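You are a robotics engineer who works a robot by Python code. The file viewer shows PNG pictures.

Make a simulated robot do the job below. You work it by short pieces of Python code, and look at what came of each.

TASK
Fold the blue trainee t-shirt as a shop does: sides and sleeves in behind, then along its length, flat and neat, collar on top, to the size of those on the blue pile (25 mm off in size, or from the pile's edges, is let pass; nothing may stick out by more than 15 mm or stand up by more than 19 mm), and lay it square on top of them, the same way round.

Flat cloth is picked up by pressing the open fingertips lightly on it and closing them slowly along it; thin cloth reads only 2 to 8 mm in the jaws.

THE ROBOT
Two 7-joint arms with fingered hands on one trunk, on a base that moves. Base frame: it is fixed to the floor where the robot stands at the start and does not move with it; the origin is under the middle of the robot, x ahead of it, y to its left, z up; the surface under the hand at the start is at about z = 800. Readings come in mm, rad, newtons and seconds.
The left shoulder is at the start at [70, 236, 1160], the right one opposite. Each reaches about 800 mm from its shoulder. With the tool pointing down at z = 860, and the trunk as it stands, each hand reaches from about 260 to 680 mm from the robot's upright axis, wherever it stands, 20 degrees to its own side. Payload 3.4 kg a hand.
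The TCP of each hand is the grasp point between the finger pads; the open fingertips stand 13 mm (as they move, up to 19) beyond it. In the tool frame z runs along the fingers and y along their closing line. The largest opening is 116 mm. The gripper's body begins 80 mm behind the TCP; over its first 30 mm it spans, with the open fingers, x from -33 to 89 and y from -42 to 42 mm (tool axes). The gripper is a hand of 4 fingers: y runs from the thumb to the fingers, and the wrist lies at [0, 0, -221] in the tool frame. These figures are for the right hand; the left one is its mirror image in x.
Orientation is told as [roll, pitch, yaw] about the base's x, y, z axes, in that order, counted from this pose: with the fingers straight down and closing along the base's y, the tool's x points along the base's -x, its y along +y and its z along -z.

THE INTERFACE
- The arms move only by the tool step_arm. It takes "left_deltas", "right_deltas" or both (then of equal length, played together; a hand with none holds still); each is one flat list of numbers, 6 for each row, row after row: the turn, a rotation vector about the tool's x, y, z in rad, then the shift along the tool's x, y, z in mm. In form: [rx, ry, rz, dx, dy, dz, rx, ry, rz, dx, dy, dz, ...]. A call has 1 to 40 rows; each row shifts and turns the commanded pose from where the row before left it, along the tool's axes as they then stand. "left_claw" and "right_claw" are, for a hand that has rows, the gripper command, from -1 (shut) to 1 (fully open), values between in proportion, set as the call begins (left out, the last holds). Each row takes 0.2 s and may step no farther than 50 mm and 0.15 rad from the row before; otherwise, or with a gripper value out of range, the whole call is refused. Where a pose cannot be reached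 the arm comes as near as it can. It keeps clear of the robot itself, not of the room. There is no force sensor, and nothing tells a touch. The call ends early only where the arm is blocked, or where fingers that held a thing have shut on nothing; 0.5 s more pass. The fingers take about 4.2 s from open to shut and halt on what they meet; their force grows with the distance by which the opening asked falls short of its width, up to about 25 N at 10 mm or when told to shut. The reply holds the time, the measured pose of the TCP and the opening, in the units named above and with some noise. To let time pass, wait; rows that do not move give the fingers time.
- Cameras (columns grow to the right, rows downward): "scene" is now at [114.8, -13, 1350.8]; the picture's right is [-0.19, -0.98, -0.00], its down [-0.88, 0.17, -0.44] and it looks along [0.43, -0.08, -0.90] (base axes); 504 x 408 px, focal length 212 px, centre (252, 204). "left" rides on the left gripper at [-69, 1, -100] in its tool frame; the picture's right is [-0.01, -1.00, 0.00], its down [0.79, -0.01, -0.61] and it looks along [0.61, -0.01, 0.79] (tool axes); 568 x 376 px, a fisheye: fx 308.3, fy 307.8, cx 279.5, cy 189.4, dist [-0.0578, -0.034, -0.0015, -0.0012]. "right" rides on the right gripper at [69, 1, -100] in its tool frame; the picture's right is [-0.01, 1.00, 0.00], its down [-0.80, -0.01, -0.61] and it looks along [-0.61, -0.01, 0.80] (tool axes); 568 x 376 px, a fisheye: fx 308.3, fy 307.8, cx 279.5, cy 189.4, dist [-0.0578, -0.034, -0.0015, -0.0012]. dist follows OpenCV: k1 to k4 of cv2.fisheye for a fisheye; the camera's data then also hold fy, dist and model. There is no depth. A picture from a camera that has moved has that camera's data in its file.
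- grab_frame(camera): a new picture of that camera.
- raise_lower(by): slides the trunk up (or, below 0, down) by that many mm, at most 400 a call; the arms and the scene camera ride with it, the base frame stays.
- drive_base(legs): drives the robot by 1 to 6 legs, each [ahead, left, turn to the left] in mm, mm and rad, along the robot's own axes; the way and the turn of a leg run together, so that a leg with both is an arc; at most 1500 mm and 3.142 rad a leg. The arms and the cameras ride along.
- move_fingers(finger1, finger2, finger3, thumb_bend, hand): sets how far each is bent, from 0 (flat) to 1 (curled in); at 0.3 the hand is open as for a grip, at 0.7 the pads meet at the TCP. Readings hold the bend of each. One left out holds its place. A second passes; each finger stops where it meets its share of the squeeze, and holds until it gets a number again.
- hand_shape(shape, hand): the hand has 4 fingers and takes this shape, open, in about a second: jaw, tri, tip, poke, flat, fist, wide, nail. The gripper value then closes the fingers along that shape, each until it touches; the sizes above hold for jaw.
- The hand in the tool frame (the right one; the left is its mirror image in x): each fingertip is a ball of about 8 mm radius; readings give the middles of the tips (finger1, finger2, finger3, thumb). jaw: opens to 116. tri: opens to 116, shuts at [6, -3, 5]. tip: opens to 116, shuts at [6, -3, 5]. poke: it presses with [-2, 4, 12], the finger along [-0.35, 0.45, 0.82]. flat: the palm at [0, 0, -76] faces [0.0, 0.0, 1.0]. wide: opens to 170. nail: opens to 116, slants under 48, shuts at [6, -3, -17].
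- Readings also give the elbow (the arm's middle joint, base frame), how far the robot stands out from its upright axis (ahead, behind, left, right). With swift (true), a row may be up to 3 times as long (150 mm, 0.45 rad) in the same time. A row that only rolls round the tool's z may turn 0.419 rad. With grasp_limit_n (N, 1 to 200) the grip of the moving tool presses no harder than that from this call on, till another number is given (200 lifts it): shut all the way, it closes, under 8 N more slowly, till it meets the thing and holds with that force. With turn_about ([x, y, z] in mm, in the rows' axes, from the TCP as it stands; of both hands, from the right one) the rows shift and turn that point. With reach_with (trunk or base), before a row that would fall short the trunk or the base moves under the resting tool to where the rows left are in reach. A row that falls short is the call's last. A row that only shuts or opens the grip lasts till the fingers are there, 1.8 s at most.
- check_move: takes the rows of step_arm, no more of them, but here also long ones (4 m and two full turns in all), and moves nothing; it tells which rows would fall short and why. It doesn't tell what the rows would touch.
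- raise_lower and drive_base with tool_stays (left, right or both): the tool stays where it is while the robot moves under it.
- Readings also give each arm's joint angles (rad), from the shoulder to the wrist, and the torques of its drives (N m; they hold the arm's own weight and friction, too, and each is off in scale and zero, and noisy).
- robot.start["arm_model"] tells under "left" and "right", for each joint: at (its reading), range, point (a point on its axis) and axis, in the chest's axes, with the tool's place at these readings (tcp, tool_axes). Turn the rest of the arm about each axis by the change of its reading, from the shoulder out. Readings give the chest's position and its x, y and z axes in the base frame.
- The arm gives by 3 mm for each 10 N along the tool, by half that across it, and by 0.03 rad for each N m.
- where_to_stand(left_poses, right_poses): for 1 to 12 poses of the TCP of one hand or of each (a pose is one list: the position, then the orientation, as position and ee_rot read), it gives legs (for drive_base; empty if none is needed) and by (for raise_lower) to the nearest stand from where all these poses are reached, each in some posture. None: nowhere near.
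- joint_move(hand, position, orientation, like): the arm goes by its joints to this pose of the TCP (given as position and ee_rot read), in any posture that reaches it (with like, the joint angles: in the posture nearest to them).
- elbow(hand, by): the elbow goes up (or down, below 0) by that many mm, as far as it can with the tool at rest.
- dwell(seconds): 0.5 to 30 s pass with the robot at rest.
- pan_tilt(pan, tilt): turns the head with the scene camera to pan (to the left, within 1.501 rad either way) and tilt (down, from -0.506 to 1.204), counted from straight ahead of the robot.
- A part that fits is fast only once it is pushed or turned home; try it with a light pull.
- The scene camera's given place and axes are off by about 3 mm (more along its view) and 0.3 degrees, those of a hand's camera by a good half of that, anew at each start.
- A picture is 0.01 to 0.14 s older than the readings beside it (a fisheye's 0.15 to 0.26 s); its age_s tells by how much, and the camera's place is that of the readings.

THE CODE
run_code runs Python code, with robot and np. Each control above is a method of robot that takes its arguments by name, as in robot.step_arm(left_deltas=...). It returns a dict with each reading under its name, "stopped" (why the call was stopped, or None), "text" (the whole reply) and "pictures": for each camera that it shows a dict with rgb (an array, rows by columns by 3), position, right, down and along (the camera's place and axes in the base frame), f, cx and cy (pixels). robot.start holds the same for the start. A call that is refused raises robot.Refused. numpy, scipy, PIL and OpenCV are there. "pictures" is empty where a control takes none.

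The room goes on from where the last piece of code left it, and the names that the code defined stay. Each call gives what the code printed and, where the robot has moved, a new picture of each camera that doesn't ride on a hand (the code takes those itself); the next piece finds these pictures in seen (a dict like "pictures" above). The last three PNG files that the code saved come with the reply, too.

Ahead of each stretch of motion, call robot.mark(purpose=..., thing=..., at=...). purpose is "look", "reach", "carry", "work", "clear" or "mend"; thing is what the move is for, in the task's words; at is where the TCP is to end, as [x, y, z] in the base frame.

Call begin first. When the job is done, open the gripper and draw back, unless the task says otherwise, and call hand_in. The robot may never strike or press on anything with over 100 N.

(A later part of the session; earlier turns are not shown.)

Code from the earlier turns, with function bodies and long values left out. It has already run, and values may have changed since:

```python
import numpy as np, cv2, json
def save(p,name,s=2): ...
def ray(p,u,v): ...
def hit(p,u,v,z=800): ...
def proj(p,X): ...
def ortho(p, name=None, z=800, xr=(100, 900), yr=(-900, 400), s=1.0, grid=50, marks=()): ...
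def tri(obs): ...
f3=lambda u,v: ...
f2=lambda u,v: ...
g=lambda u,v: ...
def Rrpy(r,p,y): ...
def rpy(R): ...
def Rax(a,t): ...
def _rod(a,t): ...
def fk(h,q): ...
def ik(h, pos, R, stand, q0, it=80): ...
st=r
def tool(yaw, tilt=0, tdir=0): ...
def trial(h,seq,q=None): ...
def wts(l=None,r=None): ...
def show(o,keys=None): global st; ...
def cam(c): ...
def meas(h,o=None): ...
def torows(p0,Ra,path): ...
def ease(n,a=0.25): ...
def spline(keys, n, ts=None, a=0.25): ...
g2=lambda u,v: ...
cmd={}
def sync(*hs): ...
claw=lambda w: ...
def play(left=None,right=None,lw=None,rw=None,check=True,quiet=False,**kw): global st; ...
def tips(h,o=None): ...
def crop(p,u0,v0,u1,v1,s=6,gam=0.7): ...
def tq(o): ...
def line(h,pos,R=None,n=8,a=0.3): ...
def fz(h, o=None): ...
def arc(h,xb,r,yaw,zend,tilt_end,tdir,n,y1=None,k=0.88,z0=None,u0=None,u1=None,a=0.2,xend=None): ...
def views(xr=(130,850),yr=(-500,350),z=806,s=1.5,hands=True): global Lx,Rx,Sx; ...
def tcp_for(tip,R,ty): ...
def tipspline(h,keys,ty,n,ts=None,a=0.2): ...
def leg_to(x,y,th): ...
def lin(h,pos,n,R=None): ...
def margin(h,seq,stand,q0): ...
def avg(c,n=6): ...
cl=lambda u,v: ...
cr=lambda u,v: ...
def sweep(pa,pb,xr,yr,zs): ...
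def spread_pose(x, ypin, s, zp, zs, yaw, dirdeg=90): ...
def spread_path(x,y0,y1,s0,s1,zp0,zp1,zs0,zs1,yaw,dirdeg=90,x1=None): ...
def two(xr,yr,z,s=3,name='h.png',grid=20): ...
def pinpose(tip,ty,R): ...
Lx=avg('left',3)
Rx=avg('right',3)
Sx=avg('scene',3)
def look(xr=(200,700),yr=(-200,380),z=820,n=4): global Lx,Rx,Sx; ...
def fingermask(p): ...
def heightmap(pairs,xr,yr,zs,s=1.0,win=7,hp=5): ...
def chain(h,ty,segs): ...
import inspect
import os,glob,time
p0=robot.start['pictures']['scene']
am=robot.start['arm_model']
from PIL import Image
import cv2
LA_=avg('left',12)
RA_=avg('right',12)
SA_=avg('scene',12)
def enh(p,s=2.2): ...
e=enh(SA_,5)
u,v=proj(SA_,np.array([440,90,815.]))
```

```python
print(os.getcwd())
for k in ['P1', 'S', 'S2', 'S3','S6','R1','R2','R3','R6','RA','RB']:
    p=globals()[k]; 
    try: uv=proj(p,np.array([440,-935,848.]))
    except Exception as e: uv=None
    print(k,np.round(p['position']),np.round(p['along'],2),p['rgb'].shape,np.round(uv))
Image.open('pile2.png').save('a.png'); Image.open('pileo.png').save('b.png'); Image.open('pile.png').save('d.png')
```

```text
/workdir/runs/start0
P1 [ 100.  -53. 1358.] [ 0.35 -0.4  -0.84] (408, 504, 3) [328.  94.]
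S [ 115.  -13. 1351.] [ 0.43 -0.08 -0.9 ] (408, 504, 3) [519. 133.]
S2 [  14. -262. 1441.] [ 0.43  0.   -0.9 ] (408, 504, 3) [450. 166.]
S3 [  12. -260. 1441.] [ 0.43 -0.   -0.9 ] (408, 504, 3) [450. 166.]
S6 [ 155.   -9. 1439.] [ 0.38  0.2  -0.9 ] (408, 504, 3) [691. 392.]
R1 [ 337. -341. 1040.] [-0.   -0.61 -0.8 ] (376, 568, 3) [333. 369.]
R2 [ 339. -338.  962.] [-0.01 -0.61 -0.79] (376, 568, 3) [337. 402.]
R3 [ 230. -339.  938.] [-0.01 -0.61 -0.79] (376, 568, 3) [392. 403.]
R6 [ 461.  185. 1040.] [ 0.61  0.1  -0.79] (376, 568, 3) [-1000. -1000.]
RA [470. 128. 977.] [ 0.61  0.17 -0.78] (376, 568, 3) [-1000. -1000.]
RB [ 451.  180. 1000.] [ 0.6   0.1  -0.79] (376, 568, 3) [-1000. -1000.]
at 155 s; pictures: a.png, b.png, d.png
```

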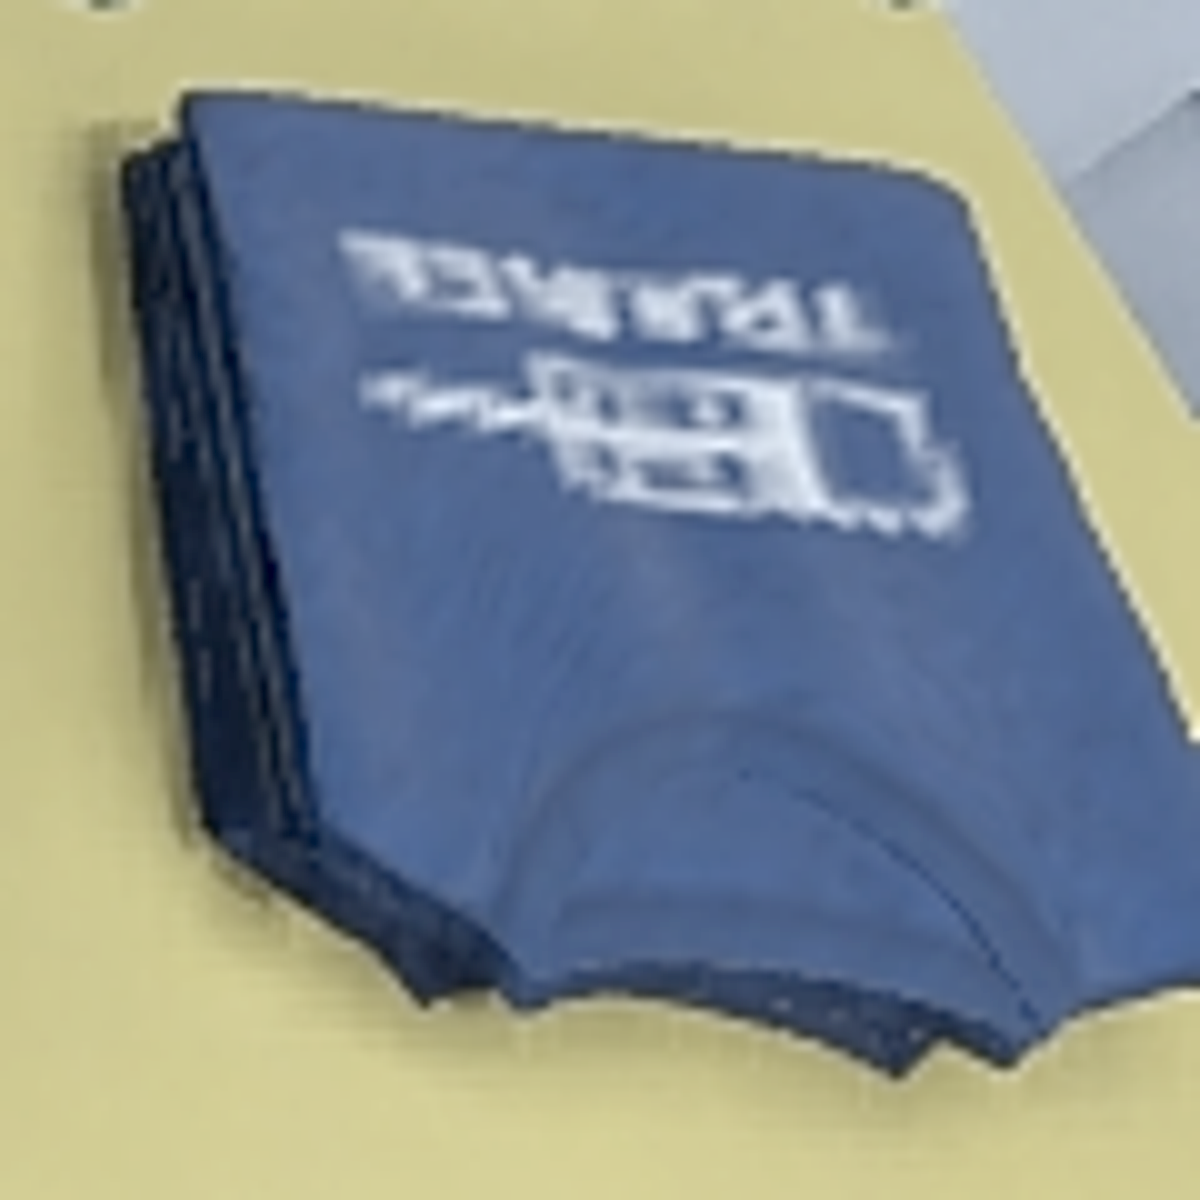

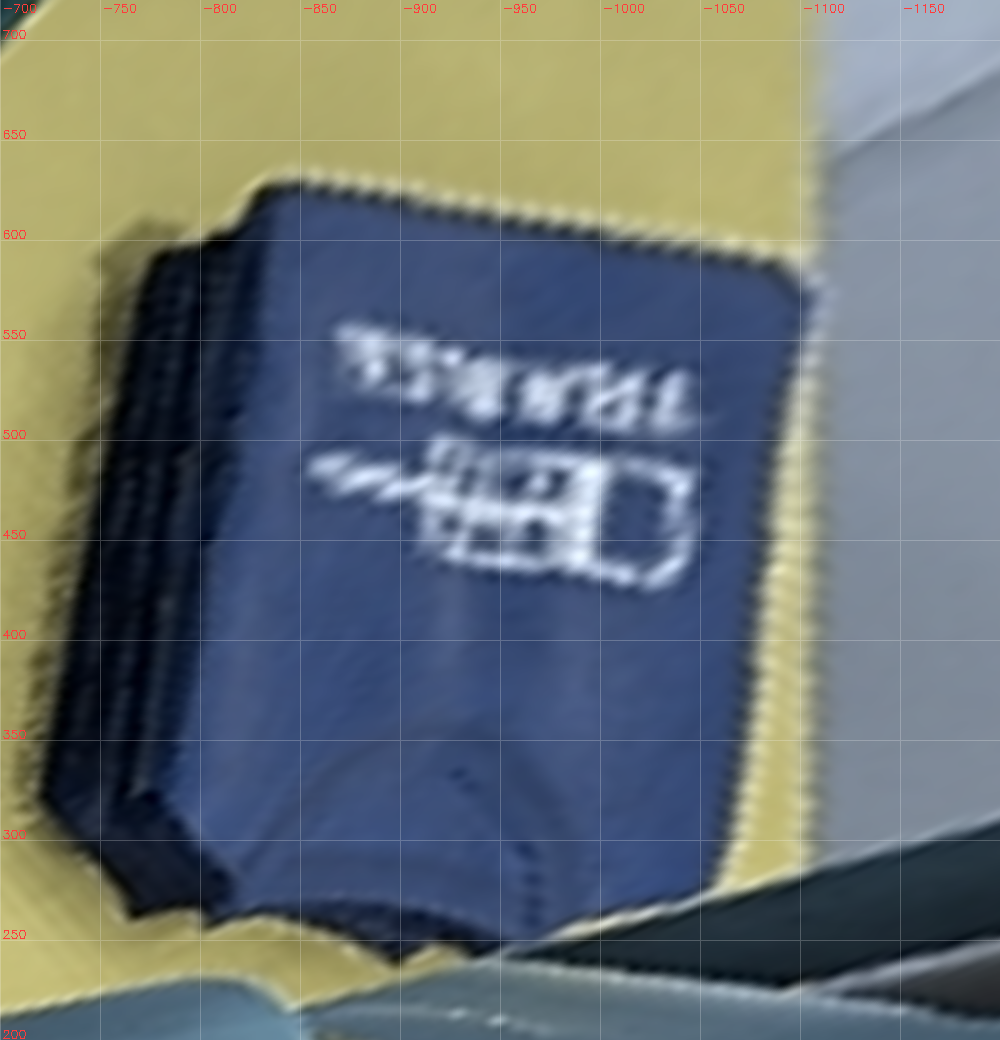

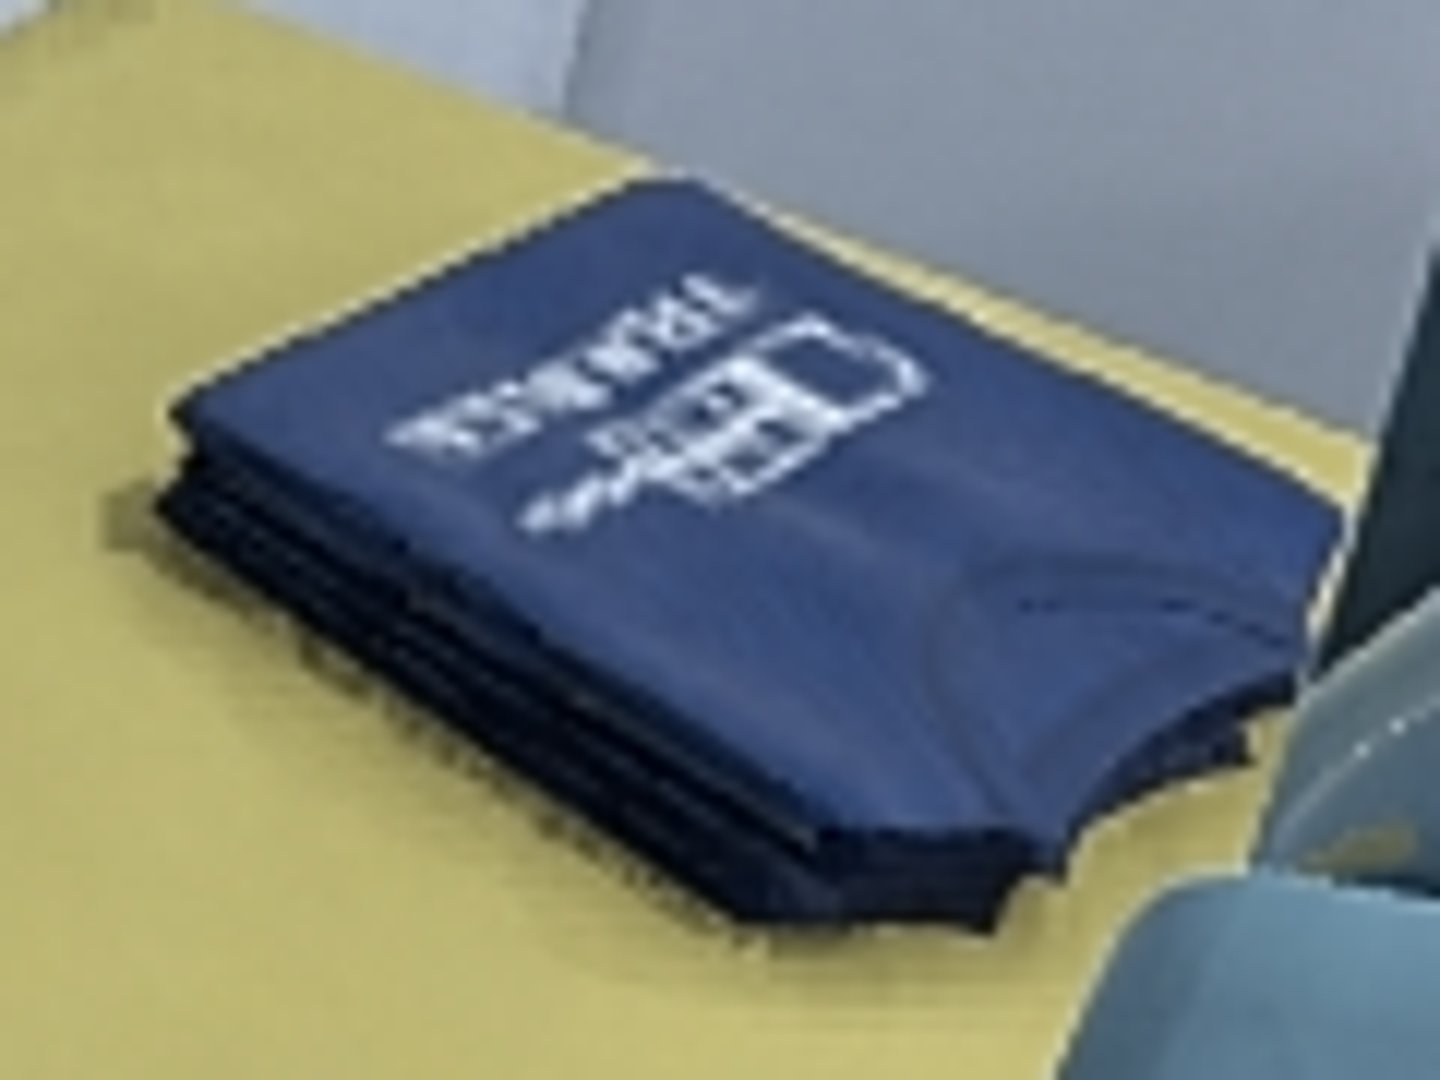

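```python
print(st.keys())
for h in ['left','right']:
    p,R=meas(h); T=tips(h)
    print(h,np.round(T,1) if not isinstance(T,dict) else T)
print(st['text'][:3000])
help(trial); help(margin); help(ik); help(fk)
```

```text
dict_keys(['stopped', 'text', 'time_s', 'left_position', 'left_ee_rot', 'left_grip_width', 'left_shape', 'left_bend', 'left_fingertips', 'left_joint angles', 'left_joint torques', 'left_elbow', 'right_position', 'right_ee_rot', 'right_grip_width', 'right_shape', 'right_bend', 'right_fingertips', 'right_joint angles', 'right_joint torques', 'right_elbow', "left joints allow a turn about the tool's z of", 'trunk travel left (down, up)', 'robot x, y, heading', 'stands out', 'chest position', 'chest axes', 'head pan, tilt', 'pictures'])
left [[431.6 167.9 872.5]
 [469.5 170.1 872.9]
 [466.6 226.3 882.7]
 [428.9 223.7 882. ]]
right [[428.7   5.3 818. ]
 [465.5   6.9 819.6]
 [468.  -22.7 813.7]
 [430.3 -24.5 814.2]]
time_s: 154.7
left_position: [449.1, 196.5, 882.2]
left_ee_rot: [-0.171, 0.002, -3.108]
left_grip_width: 40.2
left_shape: jaw
left_bend: [0.56, 0.56, 0.56, 0.56]
left_fingertips: [[-18.5, 29.2, 4.8], [19.5, 28.3, 4.6], [18.5, -28.9, 4.5], [-19.3, -27.4, 4.9]]
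left_joint angles: [1.299, 0.279, -1.693, 1.471, -1.941, 1.473, 2.384]
left_joint torques: [13.32, 0.04, 5.81, 0.53, -0.17, 0.18, 0.08]
left_elbow: [215.0, 341.0, 1174.0]
right_position: [448.2, -9.3, 821.0]
right_ee_rot: [0.136, -0.009, 0.035]
right_grip_width: 13.6
right_shape: jaw
right_bend: [0.65, 0.65, 0.65, 0.66]
right_fingertips: [[19.0, 14.7, 4.9], [-17.8, 15.2, 3.7], [-19.3, -15.0, 5.5], [18.5, -15.3, 4.6]]
right_joint angles: [1.213, 0.824, -1.869, 1.981, 1.054, -1.044, 0.178]
right_joint torques: [6.54, 2.32, 2.15, 0.69, 0.08, -0.3, 0.03]
right_elbow: [474.0, -315.0, 1170.0]
left joints allow a turn about the tool's z of: [5.411, -0.698]
trunk travel left (down, up): [-756.0, 184.0]
robot x, y, heading: [51.8, -64.3, 0.481]
stands out: [520.0, 260.0, 350.0, 490.0]
chest position: [54.1, -61.6, 1249.7]
chest axes: [[0.8889, 0.458, -0.002], [-0.458, 0.8889, 0.0001], [0.0018, 0.0009, 1.0]]
head pan, tilt: [0.0, 1.121]
Help on function trial:

trial(h, seq, q=None)

Help on function margin:

margin(h, seq, stand, q0)

Help on function ik:

ik(h, pos, R, stand, q0, it=80)

Help on function fk:

fk(h, q)
at 155 s; pictures: none, as the robot has not moved
```

```python
ortho(LA_,'a.png',806,(280,620),(120,300),4,20)
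ortho(SA_,'b.png',806,(280,620),(120,300),4,20)
import dis
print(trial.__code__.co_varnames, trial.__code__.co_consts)
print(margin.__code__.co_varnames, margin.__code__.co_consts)
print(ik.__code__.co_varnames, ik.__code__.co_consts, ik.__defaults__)
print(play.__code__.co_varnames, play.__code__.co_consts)
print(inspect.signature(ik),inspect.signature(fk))
```

```text
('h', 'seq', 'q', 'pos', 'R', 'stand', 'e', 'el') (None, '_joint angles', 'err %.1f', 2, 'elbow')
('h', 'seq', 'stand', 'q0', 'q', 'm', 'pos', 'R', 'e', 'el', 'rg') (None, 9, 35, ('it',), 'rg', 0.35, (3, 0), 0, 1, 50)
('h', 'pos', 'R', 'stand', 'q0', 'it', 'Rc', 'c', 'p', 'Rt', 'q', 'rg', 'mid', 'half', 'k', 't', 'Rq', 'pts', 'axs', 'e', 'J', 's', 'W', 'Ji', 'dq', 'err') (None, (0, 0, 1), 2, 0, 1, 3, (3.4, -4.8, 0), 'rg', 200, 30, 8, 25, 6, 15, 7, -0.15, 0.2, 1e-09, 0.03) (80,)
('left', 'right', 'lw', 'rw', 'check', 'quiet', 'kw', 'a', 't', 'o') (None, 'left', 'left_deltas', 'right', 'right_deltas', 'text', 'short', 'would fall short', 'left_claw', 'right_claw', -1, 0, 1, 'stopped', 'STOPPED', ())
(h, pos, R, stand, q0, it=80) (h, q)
at 155 s; pictures: a.png, b.png
```

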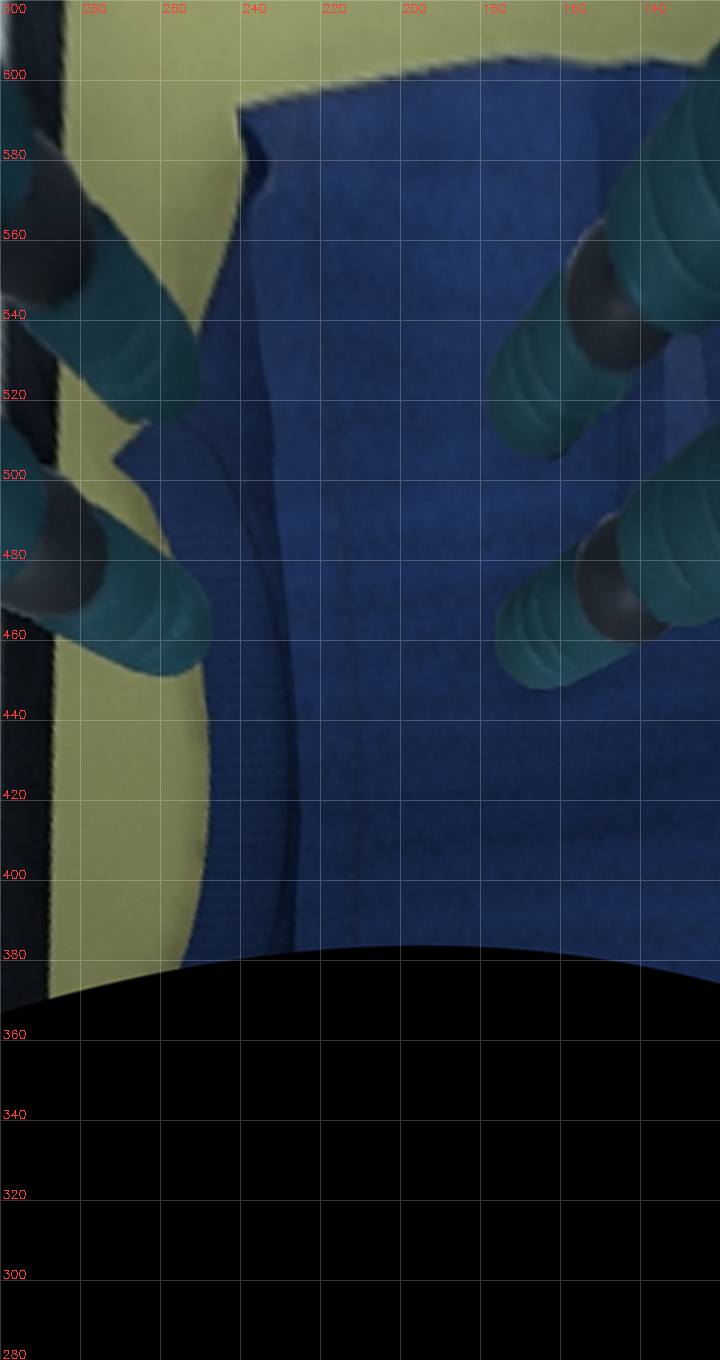

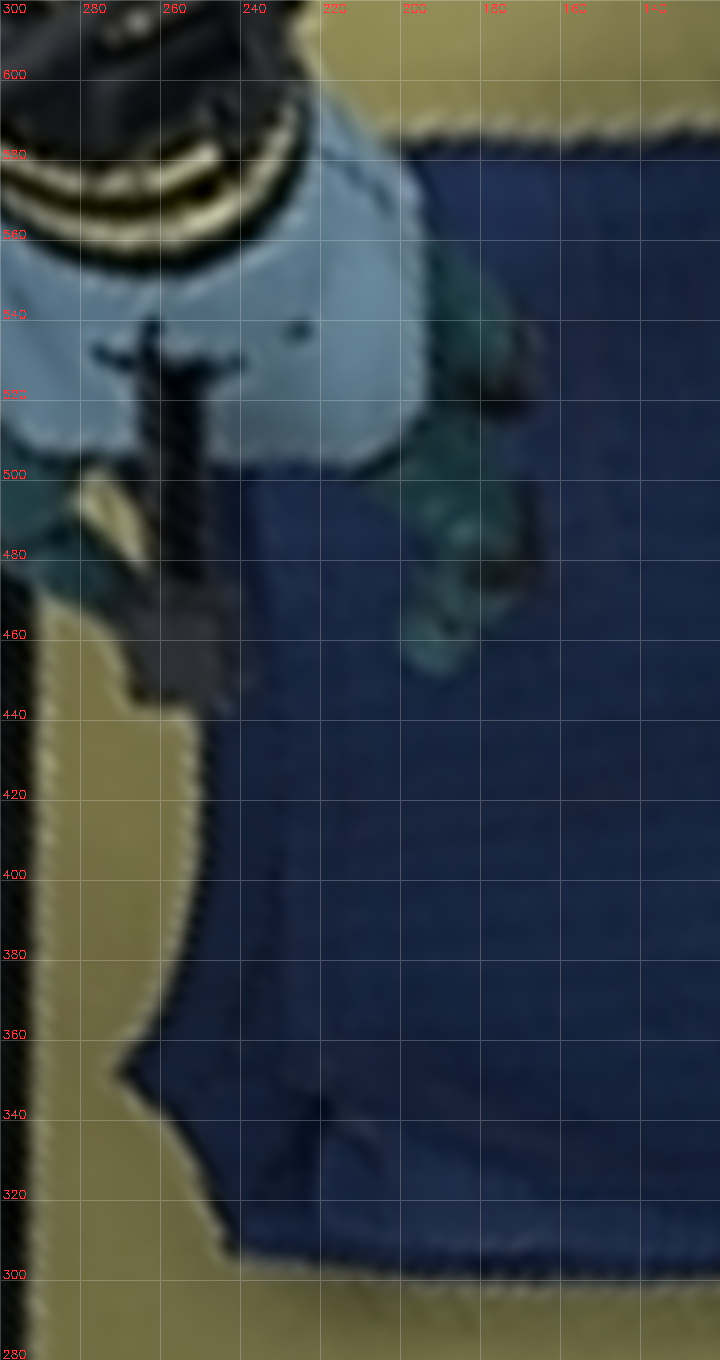

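```python
RLp=tool(180,5,-90); RRp=tool(0,5,-90)
PL=np.array([331,208,815.]); PR=np.array([543,212,815.])
qL=np.array(st['left_joint angles']); qR=np.array(st['right_joint angles'])
def interp(a,b,n): 
    from scipy.spatial.transform import Rotation as Ro, Slerp
    s=Slerp([0,1],Ro.from_matrix([a[1],b[1]]))
    return [(a[0]+(b[0]-a[0])*t, s(t).as_matrix()) for t in np.linspace(0,1,n+1)[1:]]
def rel_to(stand_old,stand_new,pose):
    d=stand_new[2]-stand_old[2]; Rz=Rax(np.array([0,0,1.]),d) if False else np.array([[np.cos(d),-np.sin(d),0],[np.sin(d),np.cos(d),0],[0,0,1]])
    p=Rz@(pose[0]-np.array([stand_old[0],stand_old[1],0]))+np.array([stand_new[0],stand_new[1],0])
    return p,Rz@pose[1]
s0=(51.8,-64.3,0.481,1250)
for s in [(52,-64,0.7,1250),(52,-64,0.85,1250),(90,-60,0.7,1250),(90,-60,0.85,1250),(90,-100,0.85,1250),(90,-120,1.0,1250),(100,-20,0.6,1250),(110,0,0.48,1250),(90,-30,0.7,1250)]:
    out=[]
    for h,P,R,q in [('left',PL,RLp,qL),('right',PR,RRp,qR)]:
        a=rel_to(s0,s,meas(h))
        seq=interp(a,(P+[0,0,80],R),6)+[(P,R)]
        m=margin(h,seq,s,q)
        out.append(m)
    print(s,out)
print(ik('left',PL,RLp,(90,-60,0.85,1250),qL))
```

```text
(52, -64, 0.7, 1250) [np.float64(0.551597500222612), np.float64(0.36591146897702315)]
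(52, -64, 0.85, 1250) [np.float64(0.5561960301118271), np.float64(0.5932929480631357)]
(90, -60, 0.7, 1250) [np.float64(0.5453990057370037), np.float64(0.5791608225548999)]
(90, -60, 0.85, 1250) [np.float64(0.5512278226739549), np.float64(0.5924450530106412)]
(90, -100, 0.85, 1250) [np.float64(0.5589460238794077), np.float64(0.5884472987030717)]
(90, -120, 1.0, 1250) [np.float64(0.5663774834093331), np.float64(0.5950917576656984)]
(100, -20, 0.6, 1250) [np.float64(0.39318968141787686), np.float64(0.5783082318792183)]
(110, 0, 0.48, 1250) [np.float64(0.24958521766703784), np.float64(0.4543359970621593)]
(90, -30, 0.7, 1250) [np.float64(0.5294878216363813), np.float64(0.5882132047231359)]
(array([ 1.07892015,  0.32581774, -1.7101699 ,  1.64717046, -1.99281355,
        1.28636312,  2.11667494]), np.float64(2.07101150267533e-13), array([  71.3790974 ,  362.47714681, 1120.5144601 ]))
at 155 s; pictures: none, as the robot has not moved
```

```python
s1=(51.8,-64.3,0.85,1250)
sync('left','right')
pR,RR=rel_to(s1,s0,(PR+[0,0,80],RRp))
robot.mark(purpose='reach',thing='shoulders of the folded blue t-shirt',at=[331,208,895])
pl0,Rl0=cmd['left']; pr0,Rr0=cmd['right']
Lp=line('left',PL+[0,0,80],RLp,n=9)
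Rp=spline([(pr0,Rr0),(pr0+[4,0,40],Rr0),(pr0*0.45+pR*0.55+[0,0,30],interp((pr0,Rr0),(pR,RR),2)[0][1]),(pR,RR)],9)
print(np.round([p for p,R in Rp]))
o=play(Lp,Rp,42,42)
show(o)
o=robot.drive_base(legs=[[0,0,0.85-o['robot x, y, heading'][2]]],tool_stays='left'); st=o; show(o); sync('left','right')
look((200,700),(-200,350),815,6)
```

```text
[[448.  -9. 831.]
 [450.  -9. 853.]
 [460.  -8. 870.]
 [488.  -4. 882.]
 [522.   2. 890.]
 [552.   7. 893.]
 [581.  12. 894.]
 [601.  15. 895.]
 [610.  16. 895.]]
t 157.9 stopped None base [51.8, -64.3, 0.481] chest [55.2, -60.9, 1249.4]
  left [331.4, 208.7, 895.0] [0.087, -0.002, -3.142] w 41.4 q [1.25, 0.78, -1.66, 2.04, -1.86, 1.33, 2.38] el [107.0, 425.0, 1180.0]
  right [609.2, 16.3, 891.6] [-0.089, -0.002, -0.372] w 42.1 q [1.37, 0.55, -1.7, 1.29, 1.47, -1.39, 0.04] el [492.0, -234.0, 1197.0]
t 157.9 stopped None base [51.8, -64.3, 0.481] chest [55.2, -60.9, 1249.4]
  left [331.4, 208.7, 895.0] [0.087, -0.002, -3.142] w 41.4 q [1.25, 0.78, -1.66, 2.04, -1.86, 1.33, 2.38] el [107.0, 425.0, 1180.0]
  right [609.2, 16.3, 891.6] [-0.089, -0.002, -0.372] w 42.1 q [1.37, 0.55, -1.7, 1.29, 1.47, -1.39, 0.04] el [492.0, -234.0, 1197.0]
t 161.4 stopped None base [51.5, -61.0, 0.851] chest [55.1, -60.1, 1250.1]
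  left [330.8, 209.6, 894.5] [0.086, -0.004, -3.142] w 41.4 q [1.27, 0.25, -1.66, 1.64, -1.8, 1.38, 2.14] el [63.0, 367.0, 1168.0]
  right [543.6, 212.7, 891.5] [-0.089, -0.002, -0.002] w 42.1 q [1.37, 0.55, -1.7, 1.29, 1.47, -1.39, 0.04] el [524.0, -63.0, 1198.0]
at 161 s; pictures: scene, c.png, o.png
```

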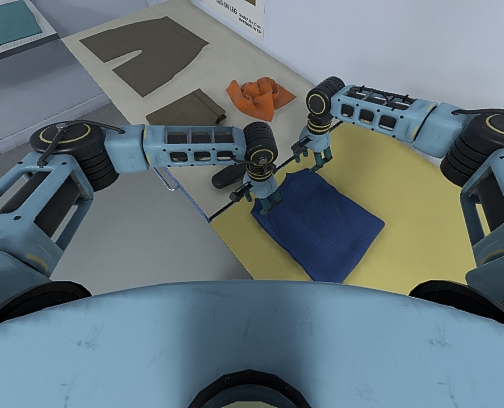

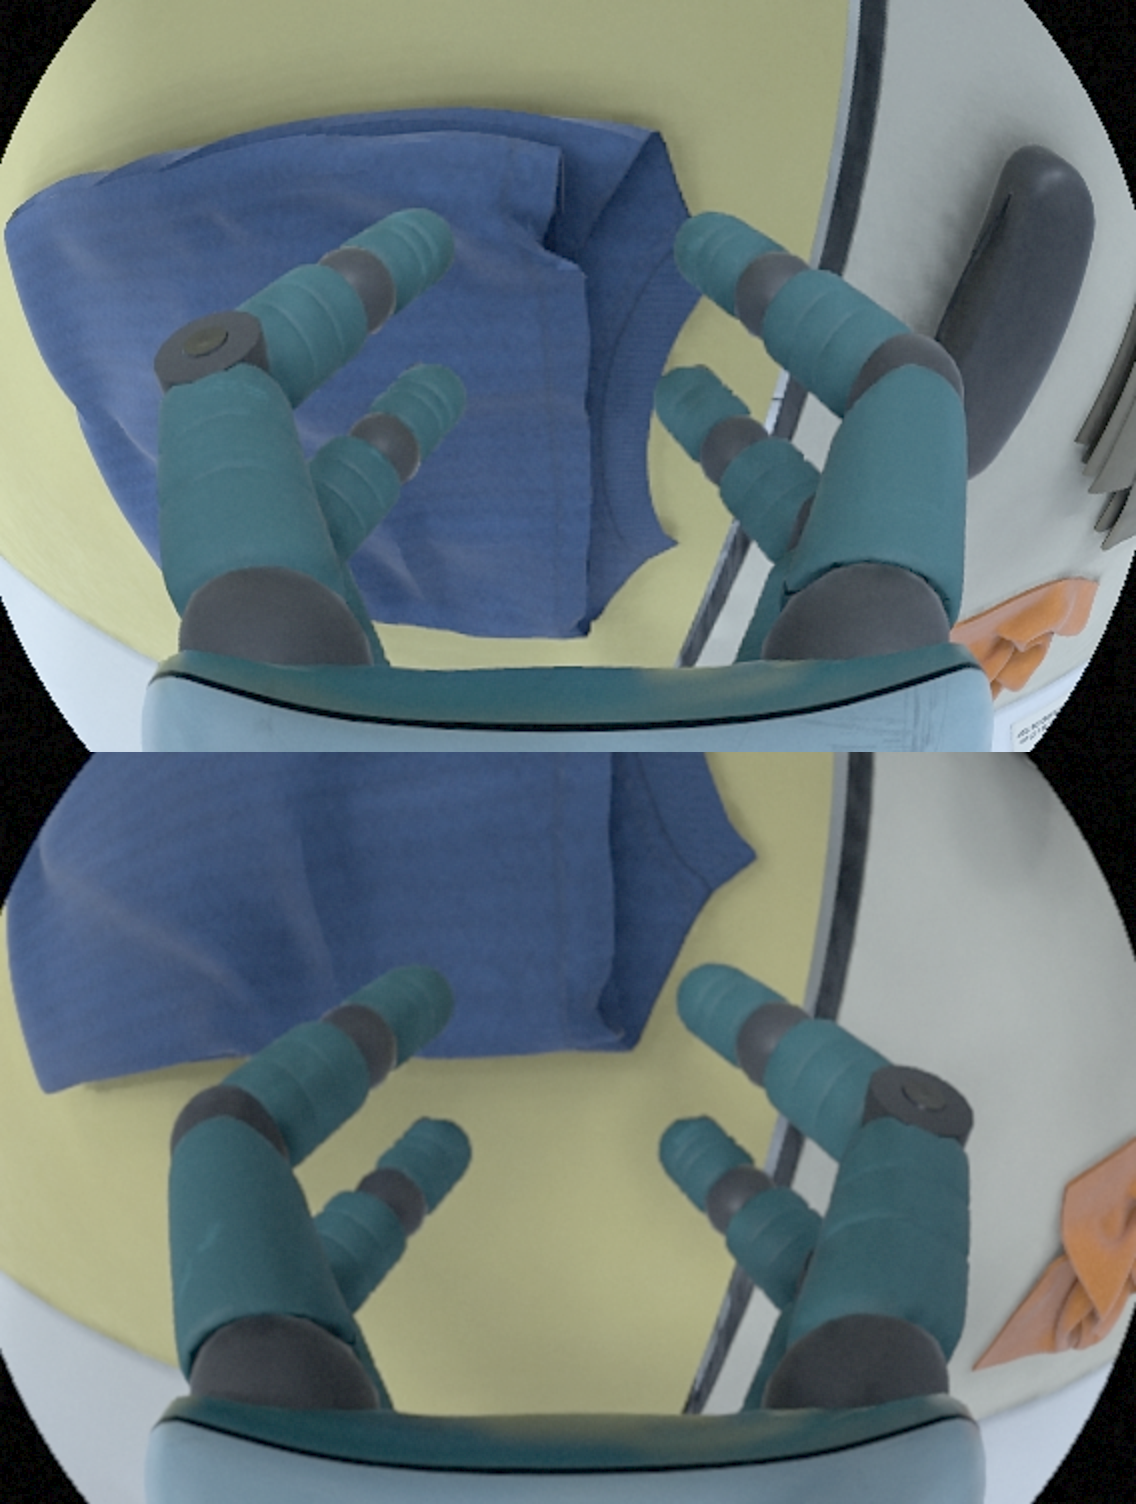

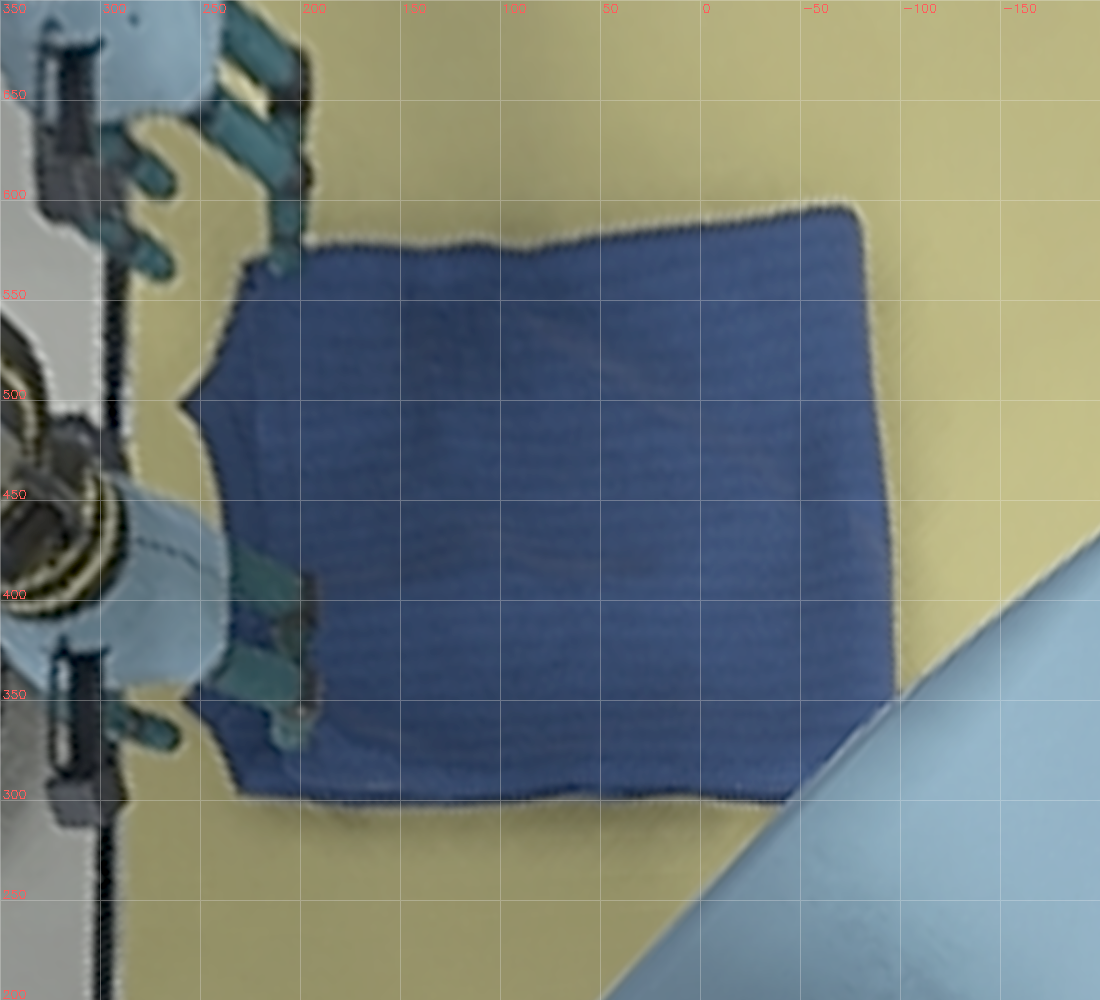

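```python
LC,RC,SC=Lx,Rx,Sx
# pixel picks (from the 2x picture)
def hh(p,u,v,z): return np.round(hit(p,u/2,v/2,z),1)
print('L: near shoulder corner',hh(LC,656,131,806),' far tip',hh(LC,677,543,802),'neck',hh(LC,647,450,802))
print('L hem near corner',hh(LC,560,148,822),hh(LC,585,270,815),hh(LC,588,420,810))
print('R: far tip',hh(RC,757,857-752,802),'corner',hh(RC,635,1049-752,808),'hem',hh(RC,612,960-752,812),hh(RC,610,800-752,810))
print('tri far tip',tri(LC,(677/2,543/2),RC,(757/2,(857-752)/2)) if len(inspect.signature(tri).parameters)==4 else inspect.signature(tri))
ortho(LC,'a.png',803,(280,460),(120,300),5,20)
ortho(RC,'b.png',803,(440,620),(120,300),5,20)
Image.fromarray(np.array(crop(LC,200,40,380,190,6,0.8))).save('d.png') if crop(LC,200,40,380,190,6,0.8) is not None else None
```

```text
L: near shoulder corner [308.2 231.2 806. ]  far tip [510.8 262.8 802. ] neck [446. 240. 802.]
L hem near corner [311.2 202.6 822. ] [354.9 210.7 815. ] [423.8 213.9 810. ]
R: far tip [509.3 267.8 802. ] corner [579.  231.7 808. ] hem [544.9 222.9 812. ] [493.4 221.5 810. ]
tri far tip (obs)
at 161 s; pictures: a.png, b.png, d.png
```

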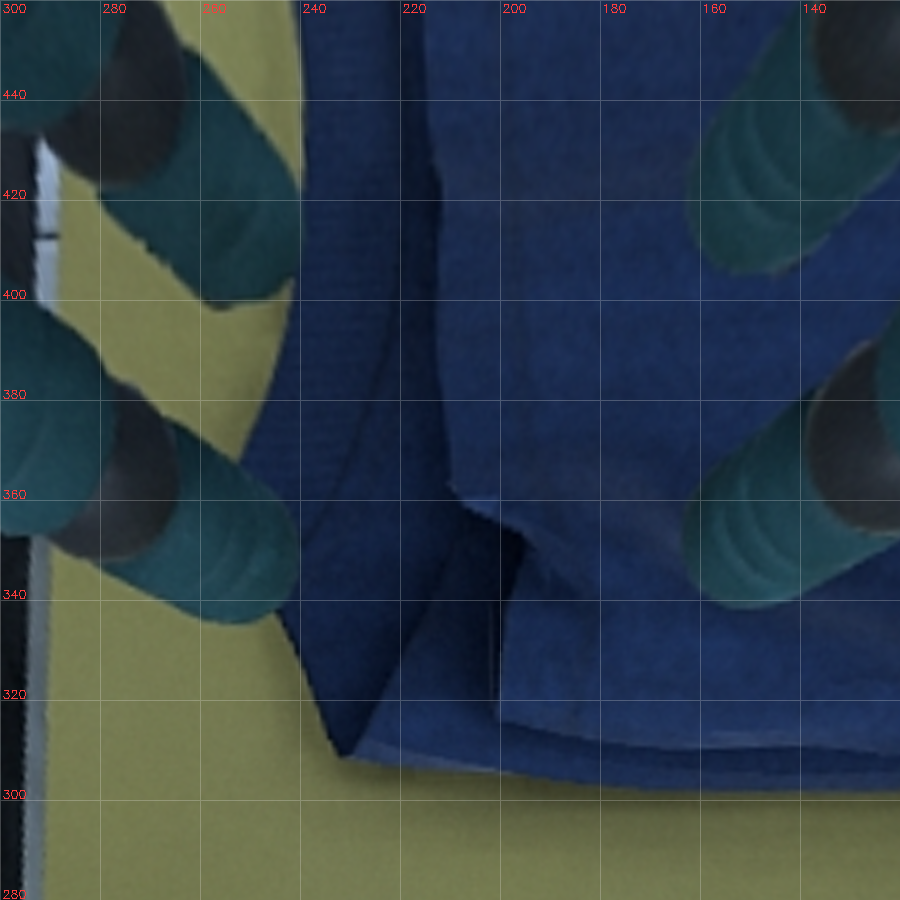

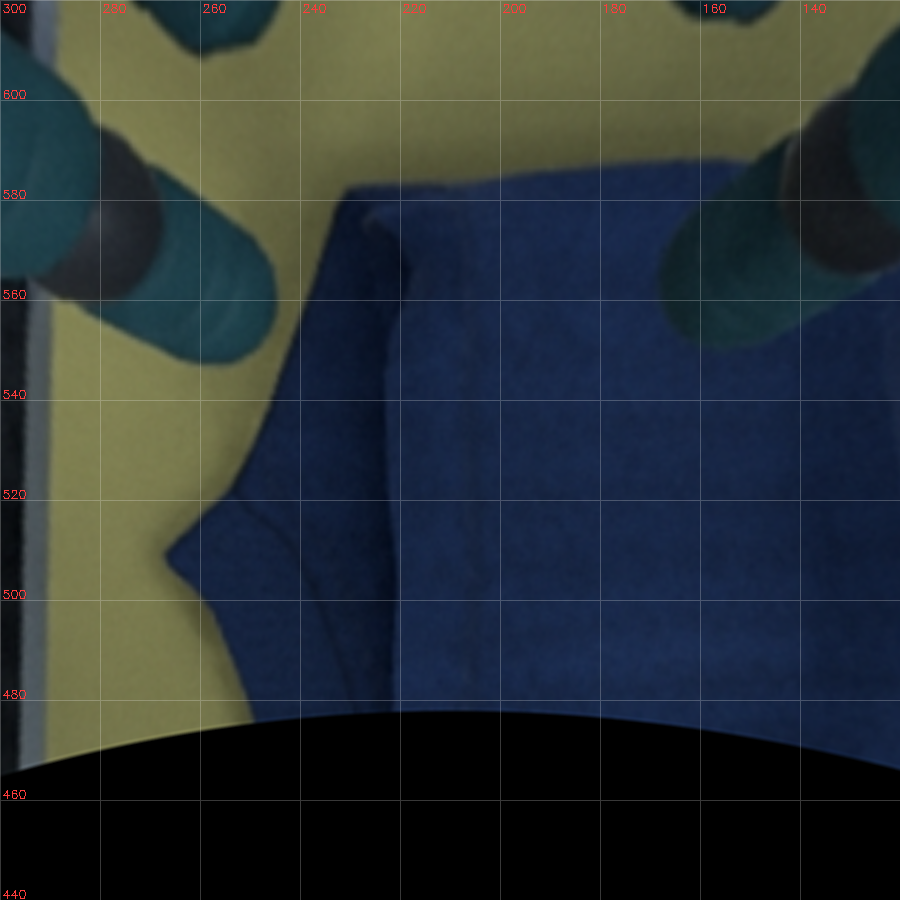

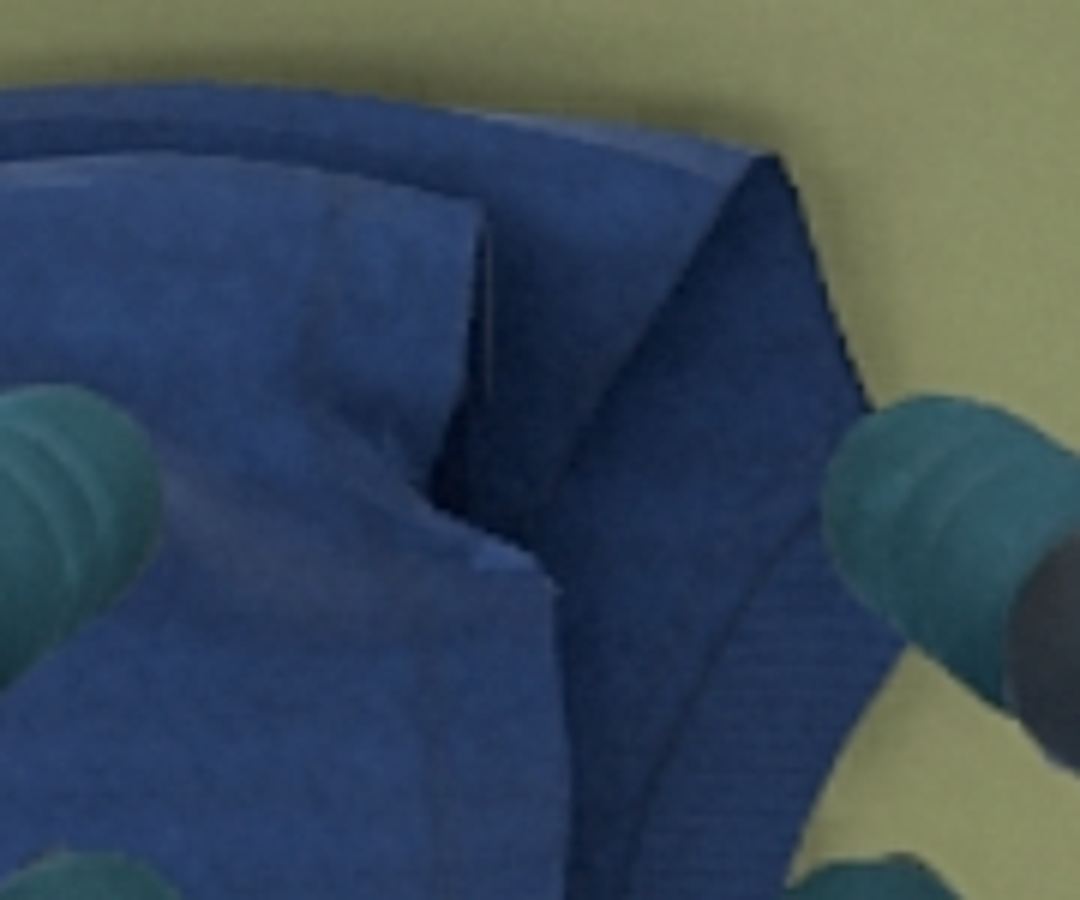

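```python
PL=np.array([339,200,815.5]); PR=np.array([547,206,815.5])
robot.mark(purpose='reach',thing='shoulders of the folded blue t-shirt',at=[339,200,815])
def desc(h,P,R):
    p0,R0=cmd[h]
    return spline([(p0,R0),(P+[0,0,35],R),(P+[0,0,10],R),(P,R)],9,ts=[0,0.45,0.72,1])
o=play(desc('left',PL,RLp),desc('right',PR,RRp),44,44); show(o)
print(np.round(tips('left'),1),np.round(tips('right'),1))
L_a,R_a=avg('left',3),avg('right',3)
Image.fromarray(np.vstack([cv2.resize(L_a['rgb'],None,fx=2,fy=2),cv2.resize(R_a['rgb'],None,fx=2,fy=2)]).astype(np.uint8)).save('c.png')
```

```text
t 163.8 stopped None base [51.5, -61.0, 0.851] chest [53.7, -61.1, 1250.2]
  left [339.1, 200.0, 818.1] [0.087, 0.0, 3.142] w 43.7 q [1.15, 0.16, -1.74, 1.44, -1.89, 1.25, 2.08] el [75.0, 342.0, 1133.0]
  right [547.1, 205.9, 818.2] [-0.094, -0.003, -0.002] w 44.4 q [1.23, 0.47, -1.72, 1.11, 1.41, -1.27, -0.02] el [508.0, -52.0, 1161.0]
t 163.8 stopped None base [51.5, -61.0, 0.851] chest [53.7, -61.1, 1250.2]
  left [339.1, 200.0, 818.1] [0.087, 0.0, 3.142] w 43.7 q [1.15, 0.16, -1.74, 1.44, -1.89, 1.25, 2.08] el [75.0, 342.0, 1133.0]
  right [547.1, 205.9, 818.2] [-0.094, -0.003, -0.002] w 44.4 q [1.23, 0.47, -1.72, 1.11, 1.41, -1.27, -0.02] el [508.0, -52.0, 1161.0]
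[[320.1 170.4 816.3]
 [358.5 169.9 815.5]
 [358.1 229.1 810.3]
 [319.8 230.1 810.6]] [[528.6 235.3 810.3]
 [566.3 235.4 811.3]
 [566.2 175.4 816.7]
 [530.1 175.4 816.2]]
at 164 s; pictures: scene, c.png
```

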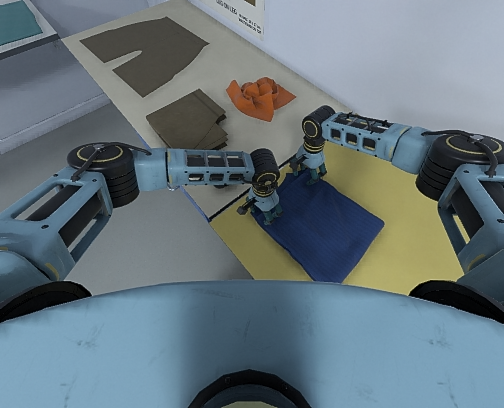

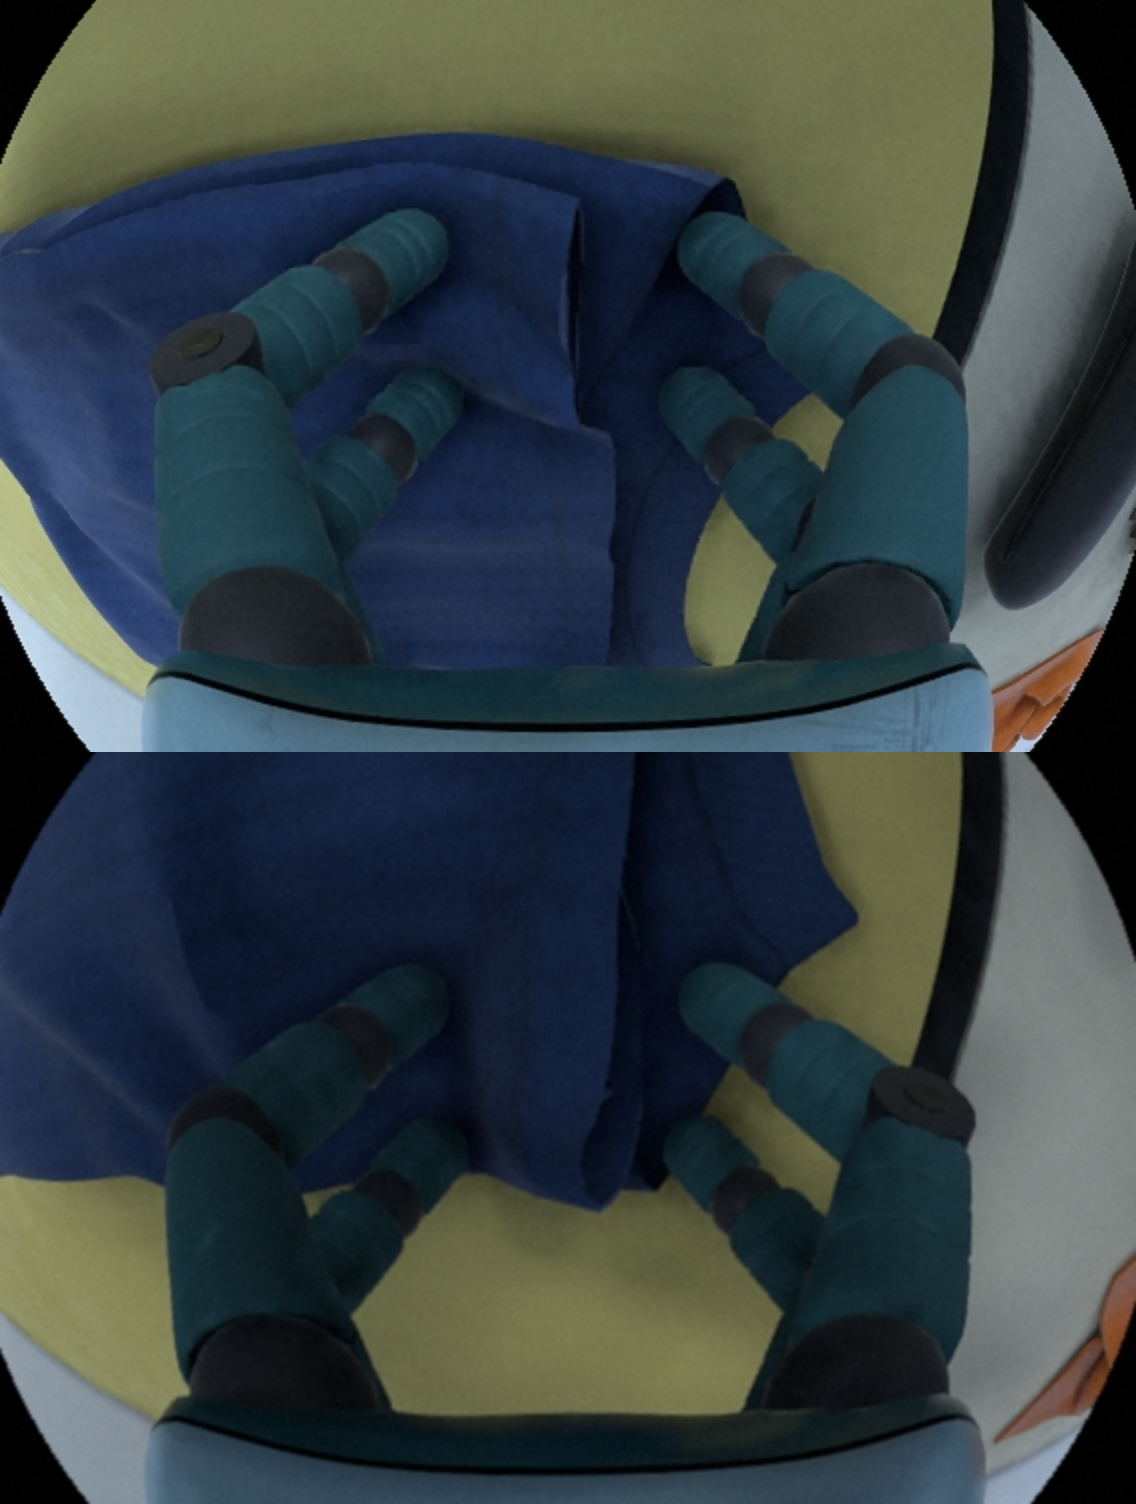

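```python
o=play(lin('left',PL+[0,0,-0.8],9),lin('right',PR+[0,0,-0.8],9),0,0); show(o)
def both(name='c.png',n=3):
    global L_a,R_a
    L_a,R_a=avg('left',n),avg('right',n)
    f=lambda p: cv2.resize((255*(np.clip(p['rgb'],0,255)/255.)**0.8).astype(np.uint8),None,fx=2,fy=2,interpolation=cv2.INTER_CUBIC)
    Image.fromarray(np.vstack([f(L_a),f(R_a)])).save(name)
both('a.png')
```

```text
t 168.3 stopped None base [51.5, -61.0, 0.851] chest [53.1, -61.6, 1250.2]
  left [339.5, 198.8, 818.2] [0.091, 0.0, 3.14] w 1.2 q [1.14, 0.15, -1.74, 1.44, -1.89, 1.25, 2.08] el [75.0, 341.0, 1132.0]
  right [546.7, 205.3, 817.8] [-0.093, -0.003, -0.002] w 15.9 q [1.23, 0.47, -1.72, 1.11, 1.41, -1.26, -0.02] el [508.0, -52.0, 1161.0]
t 168.3 stopped None base [51.5, -61.0, 0.851] chest [53.1, -61.6, 1250.2]
  left [339.5, 198.8, 818.2] [0.091, 0.0, 3.14] w 1.2 q [1.14, 0.15, -1.74, 1.44, -1.89, 1.25, 2.08] el [75.0, 341.0, 1132.0]
  right [546.7, 205.3, 817.8] [-0.093, -0.003, -0.002] w 15.9 q [1.23, 0.47, -1.72, 1.11, 1.41, -1.26, -0.02] el [508.0, -52.0, 1161.0]
at 168 s; pictures: scene, a.png
```

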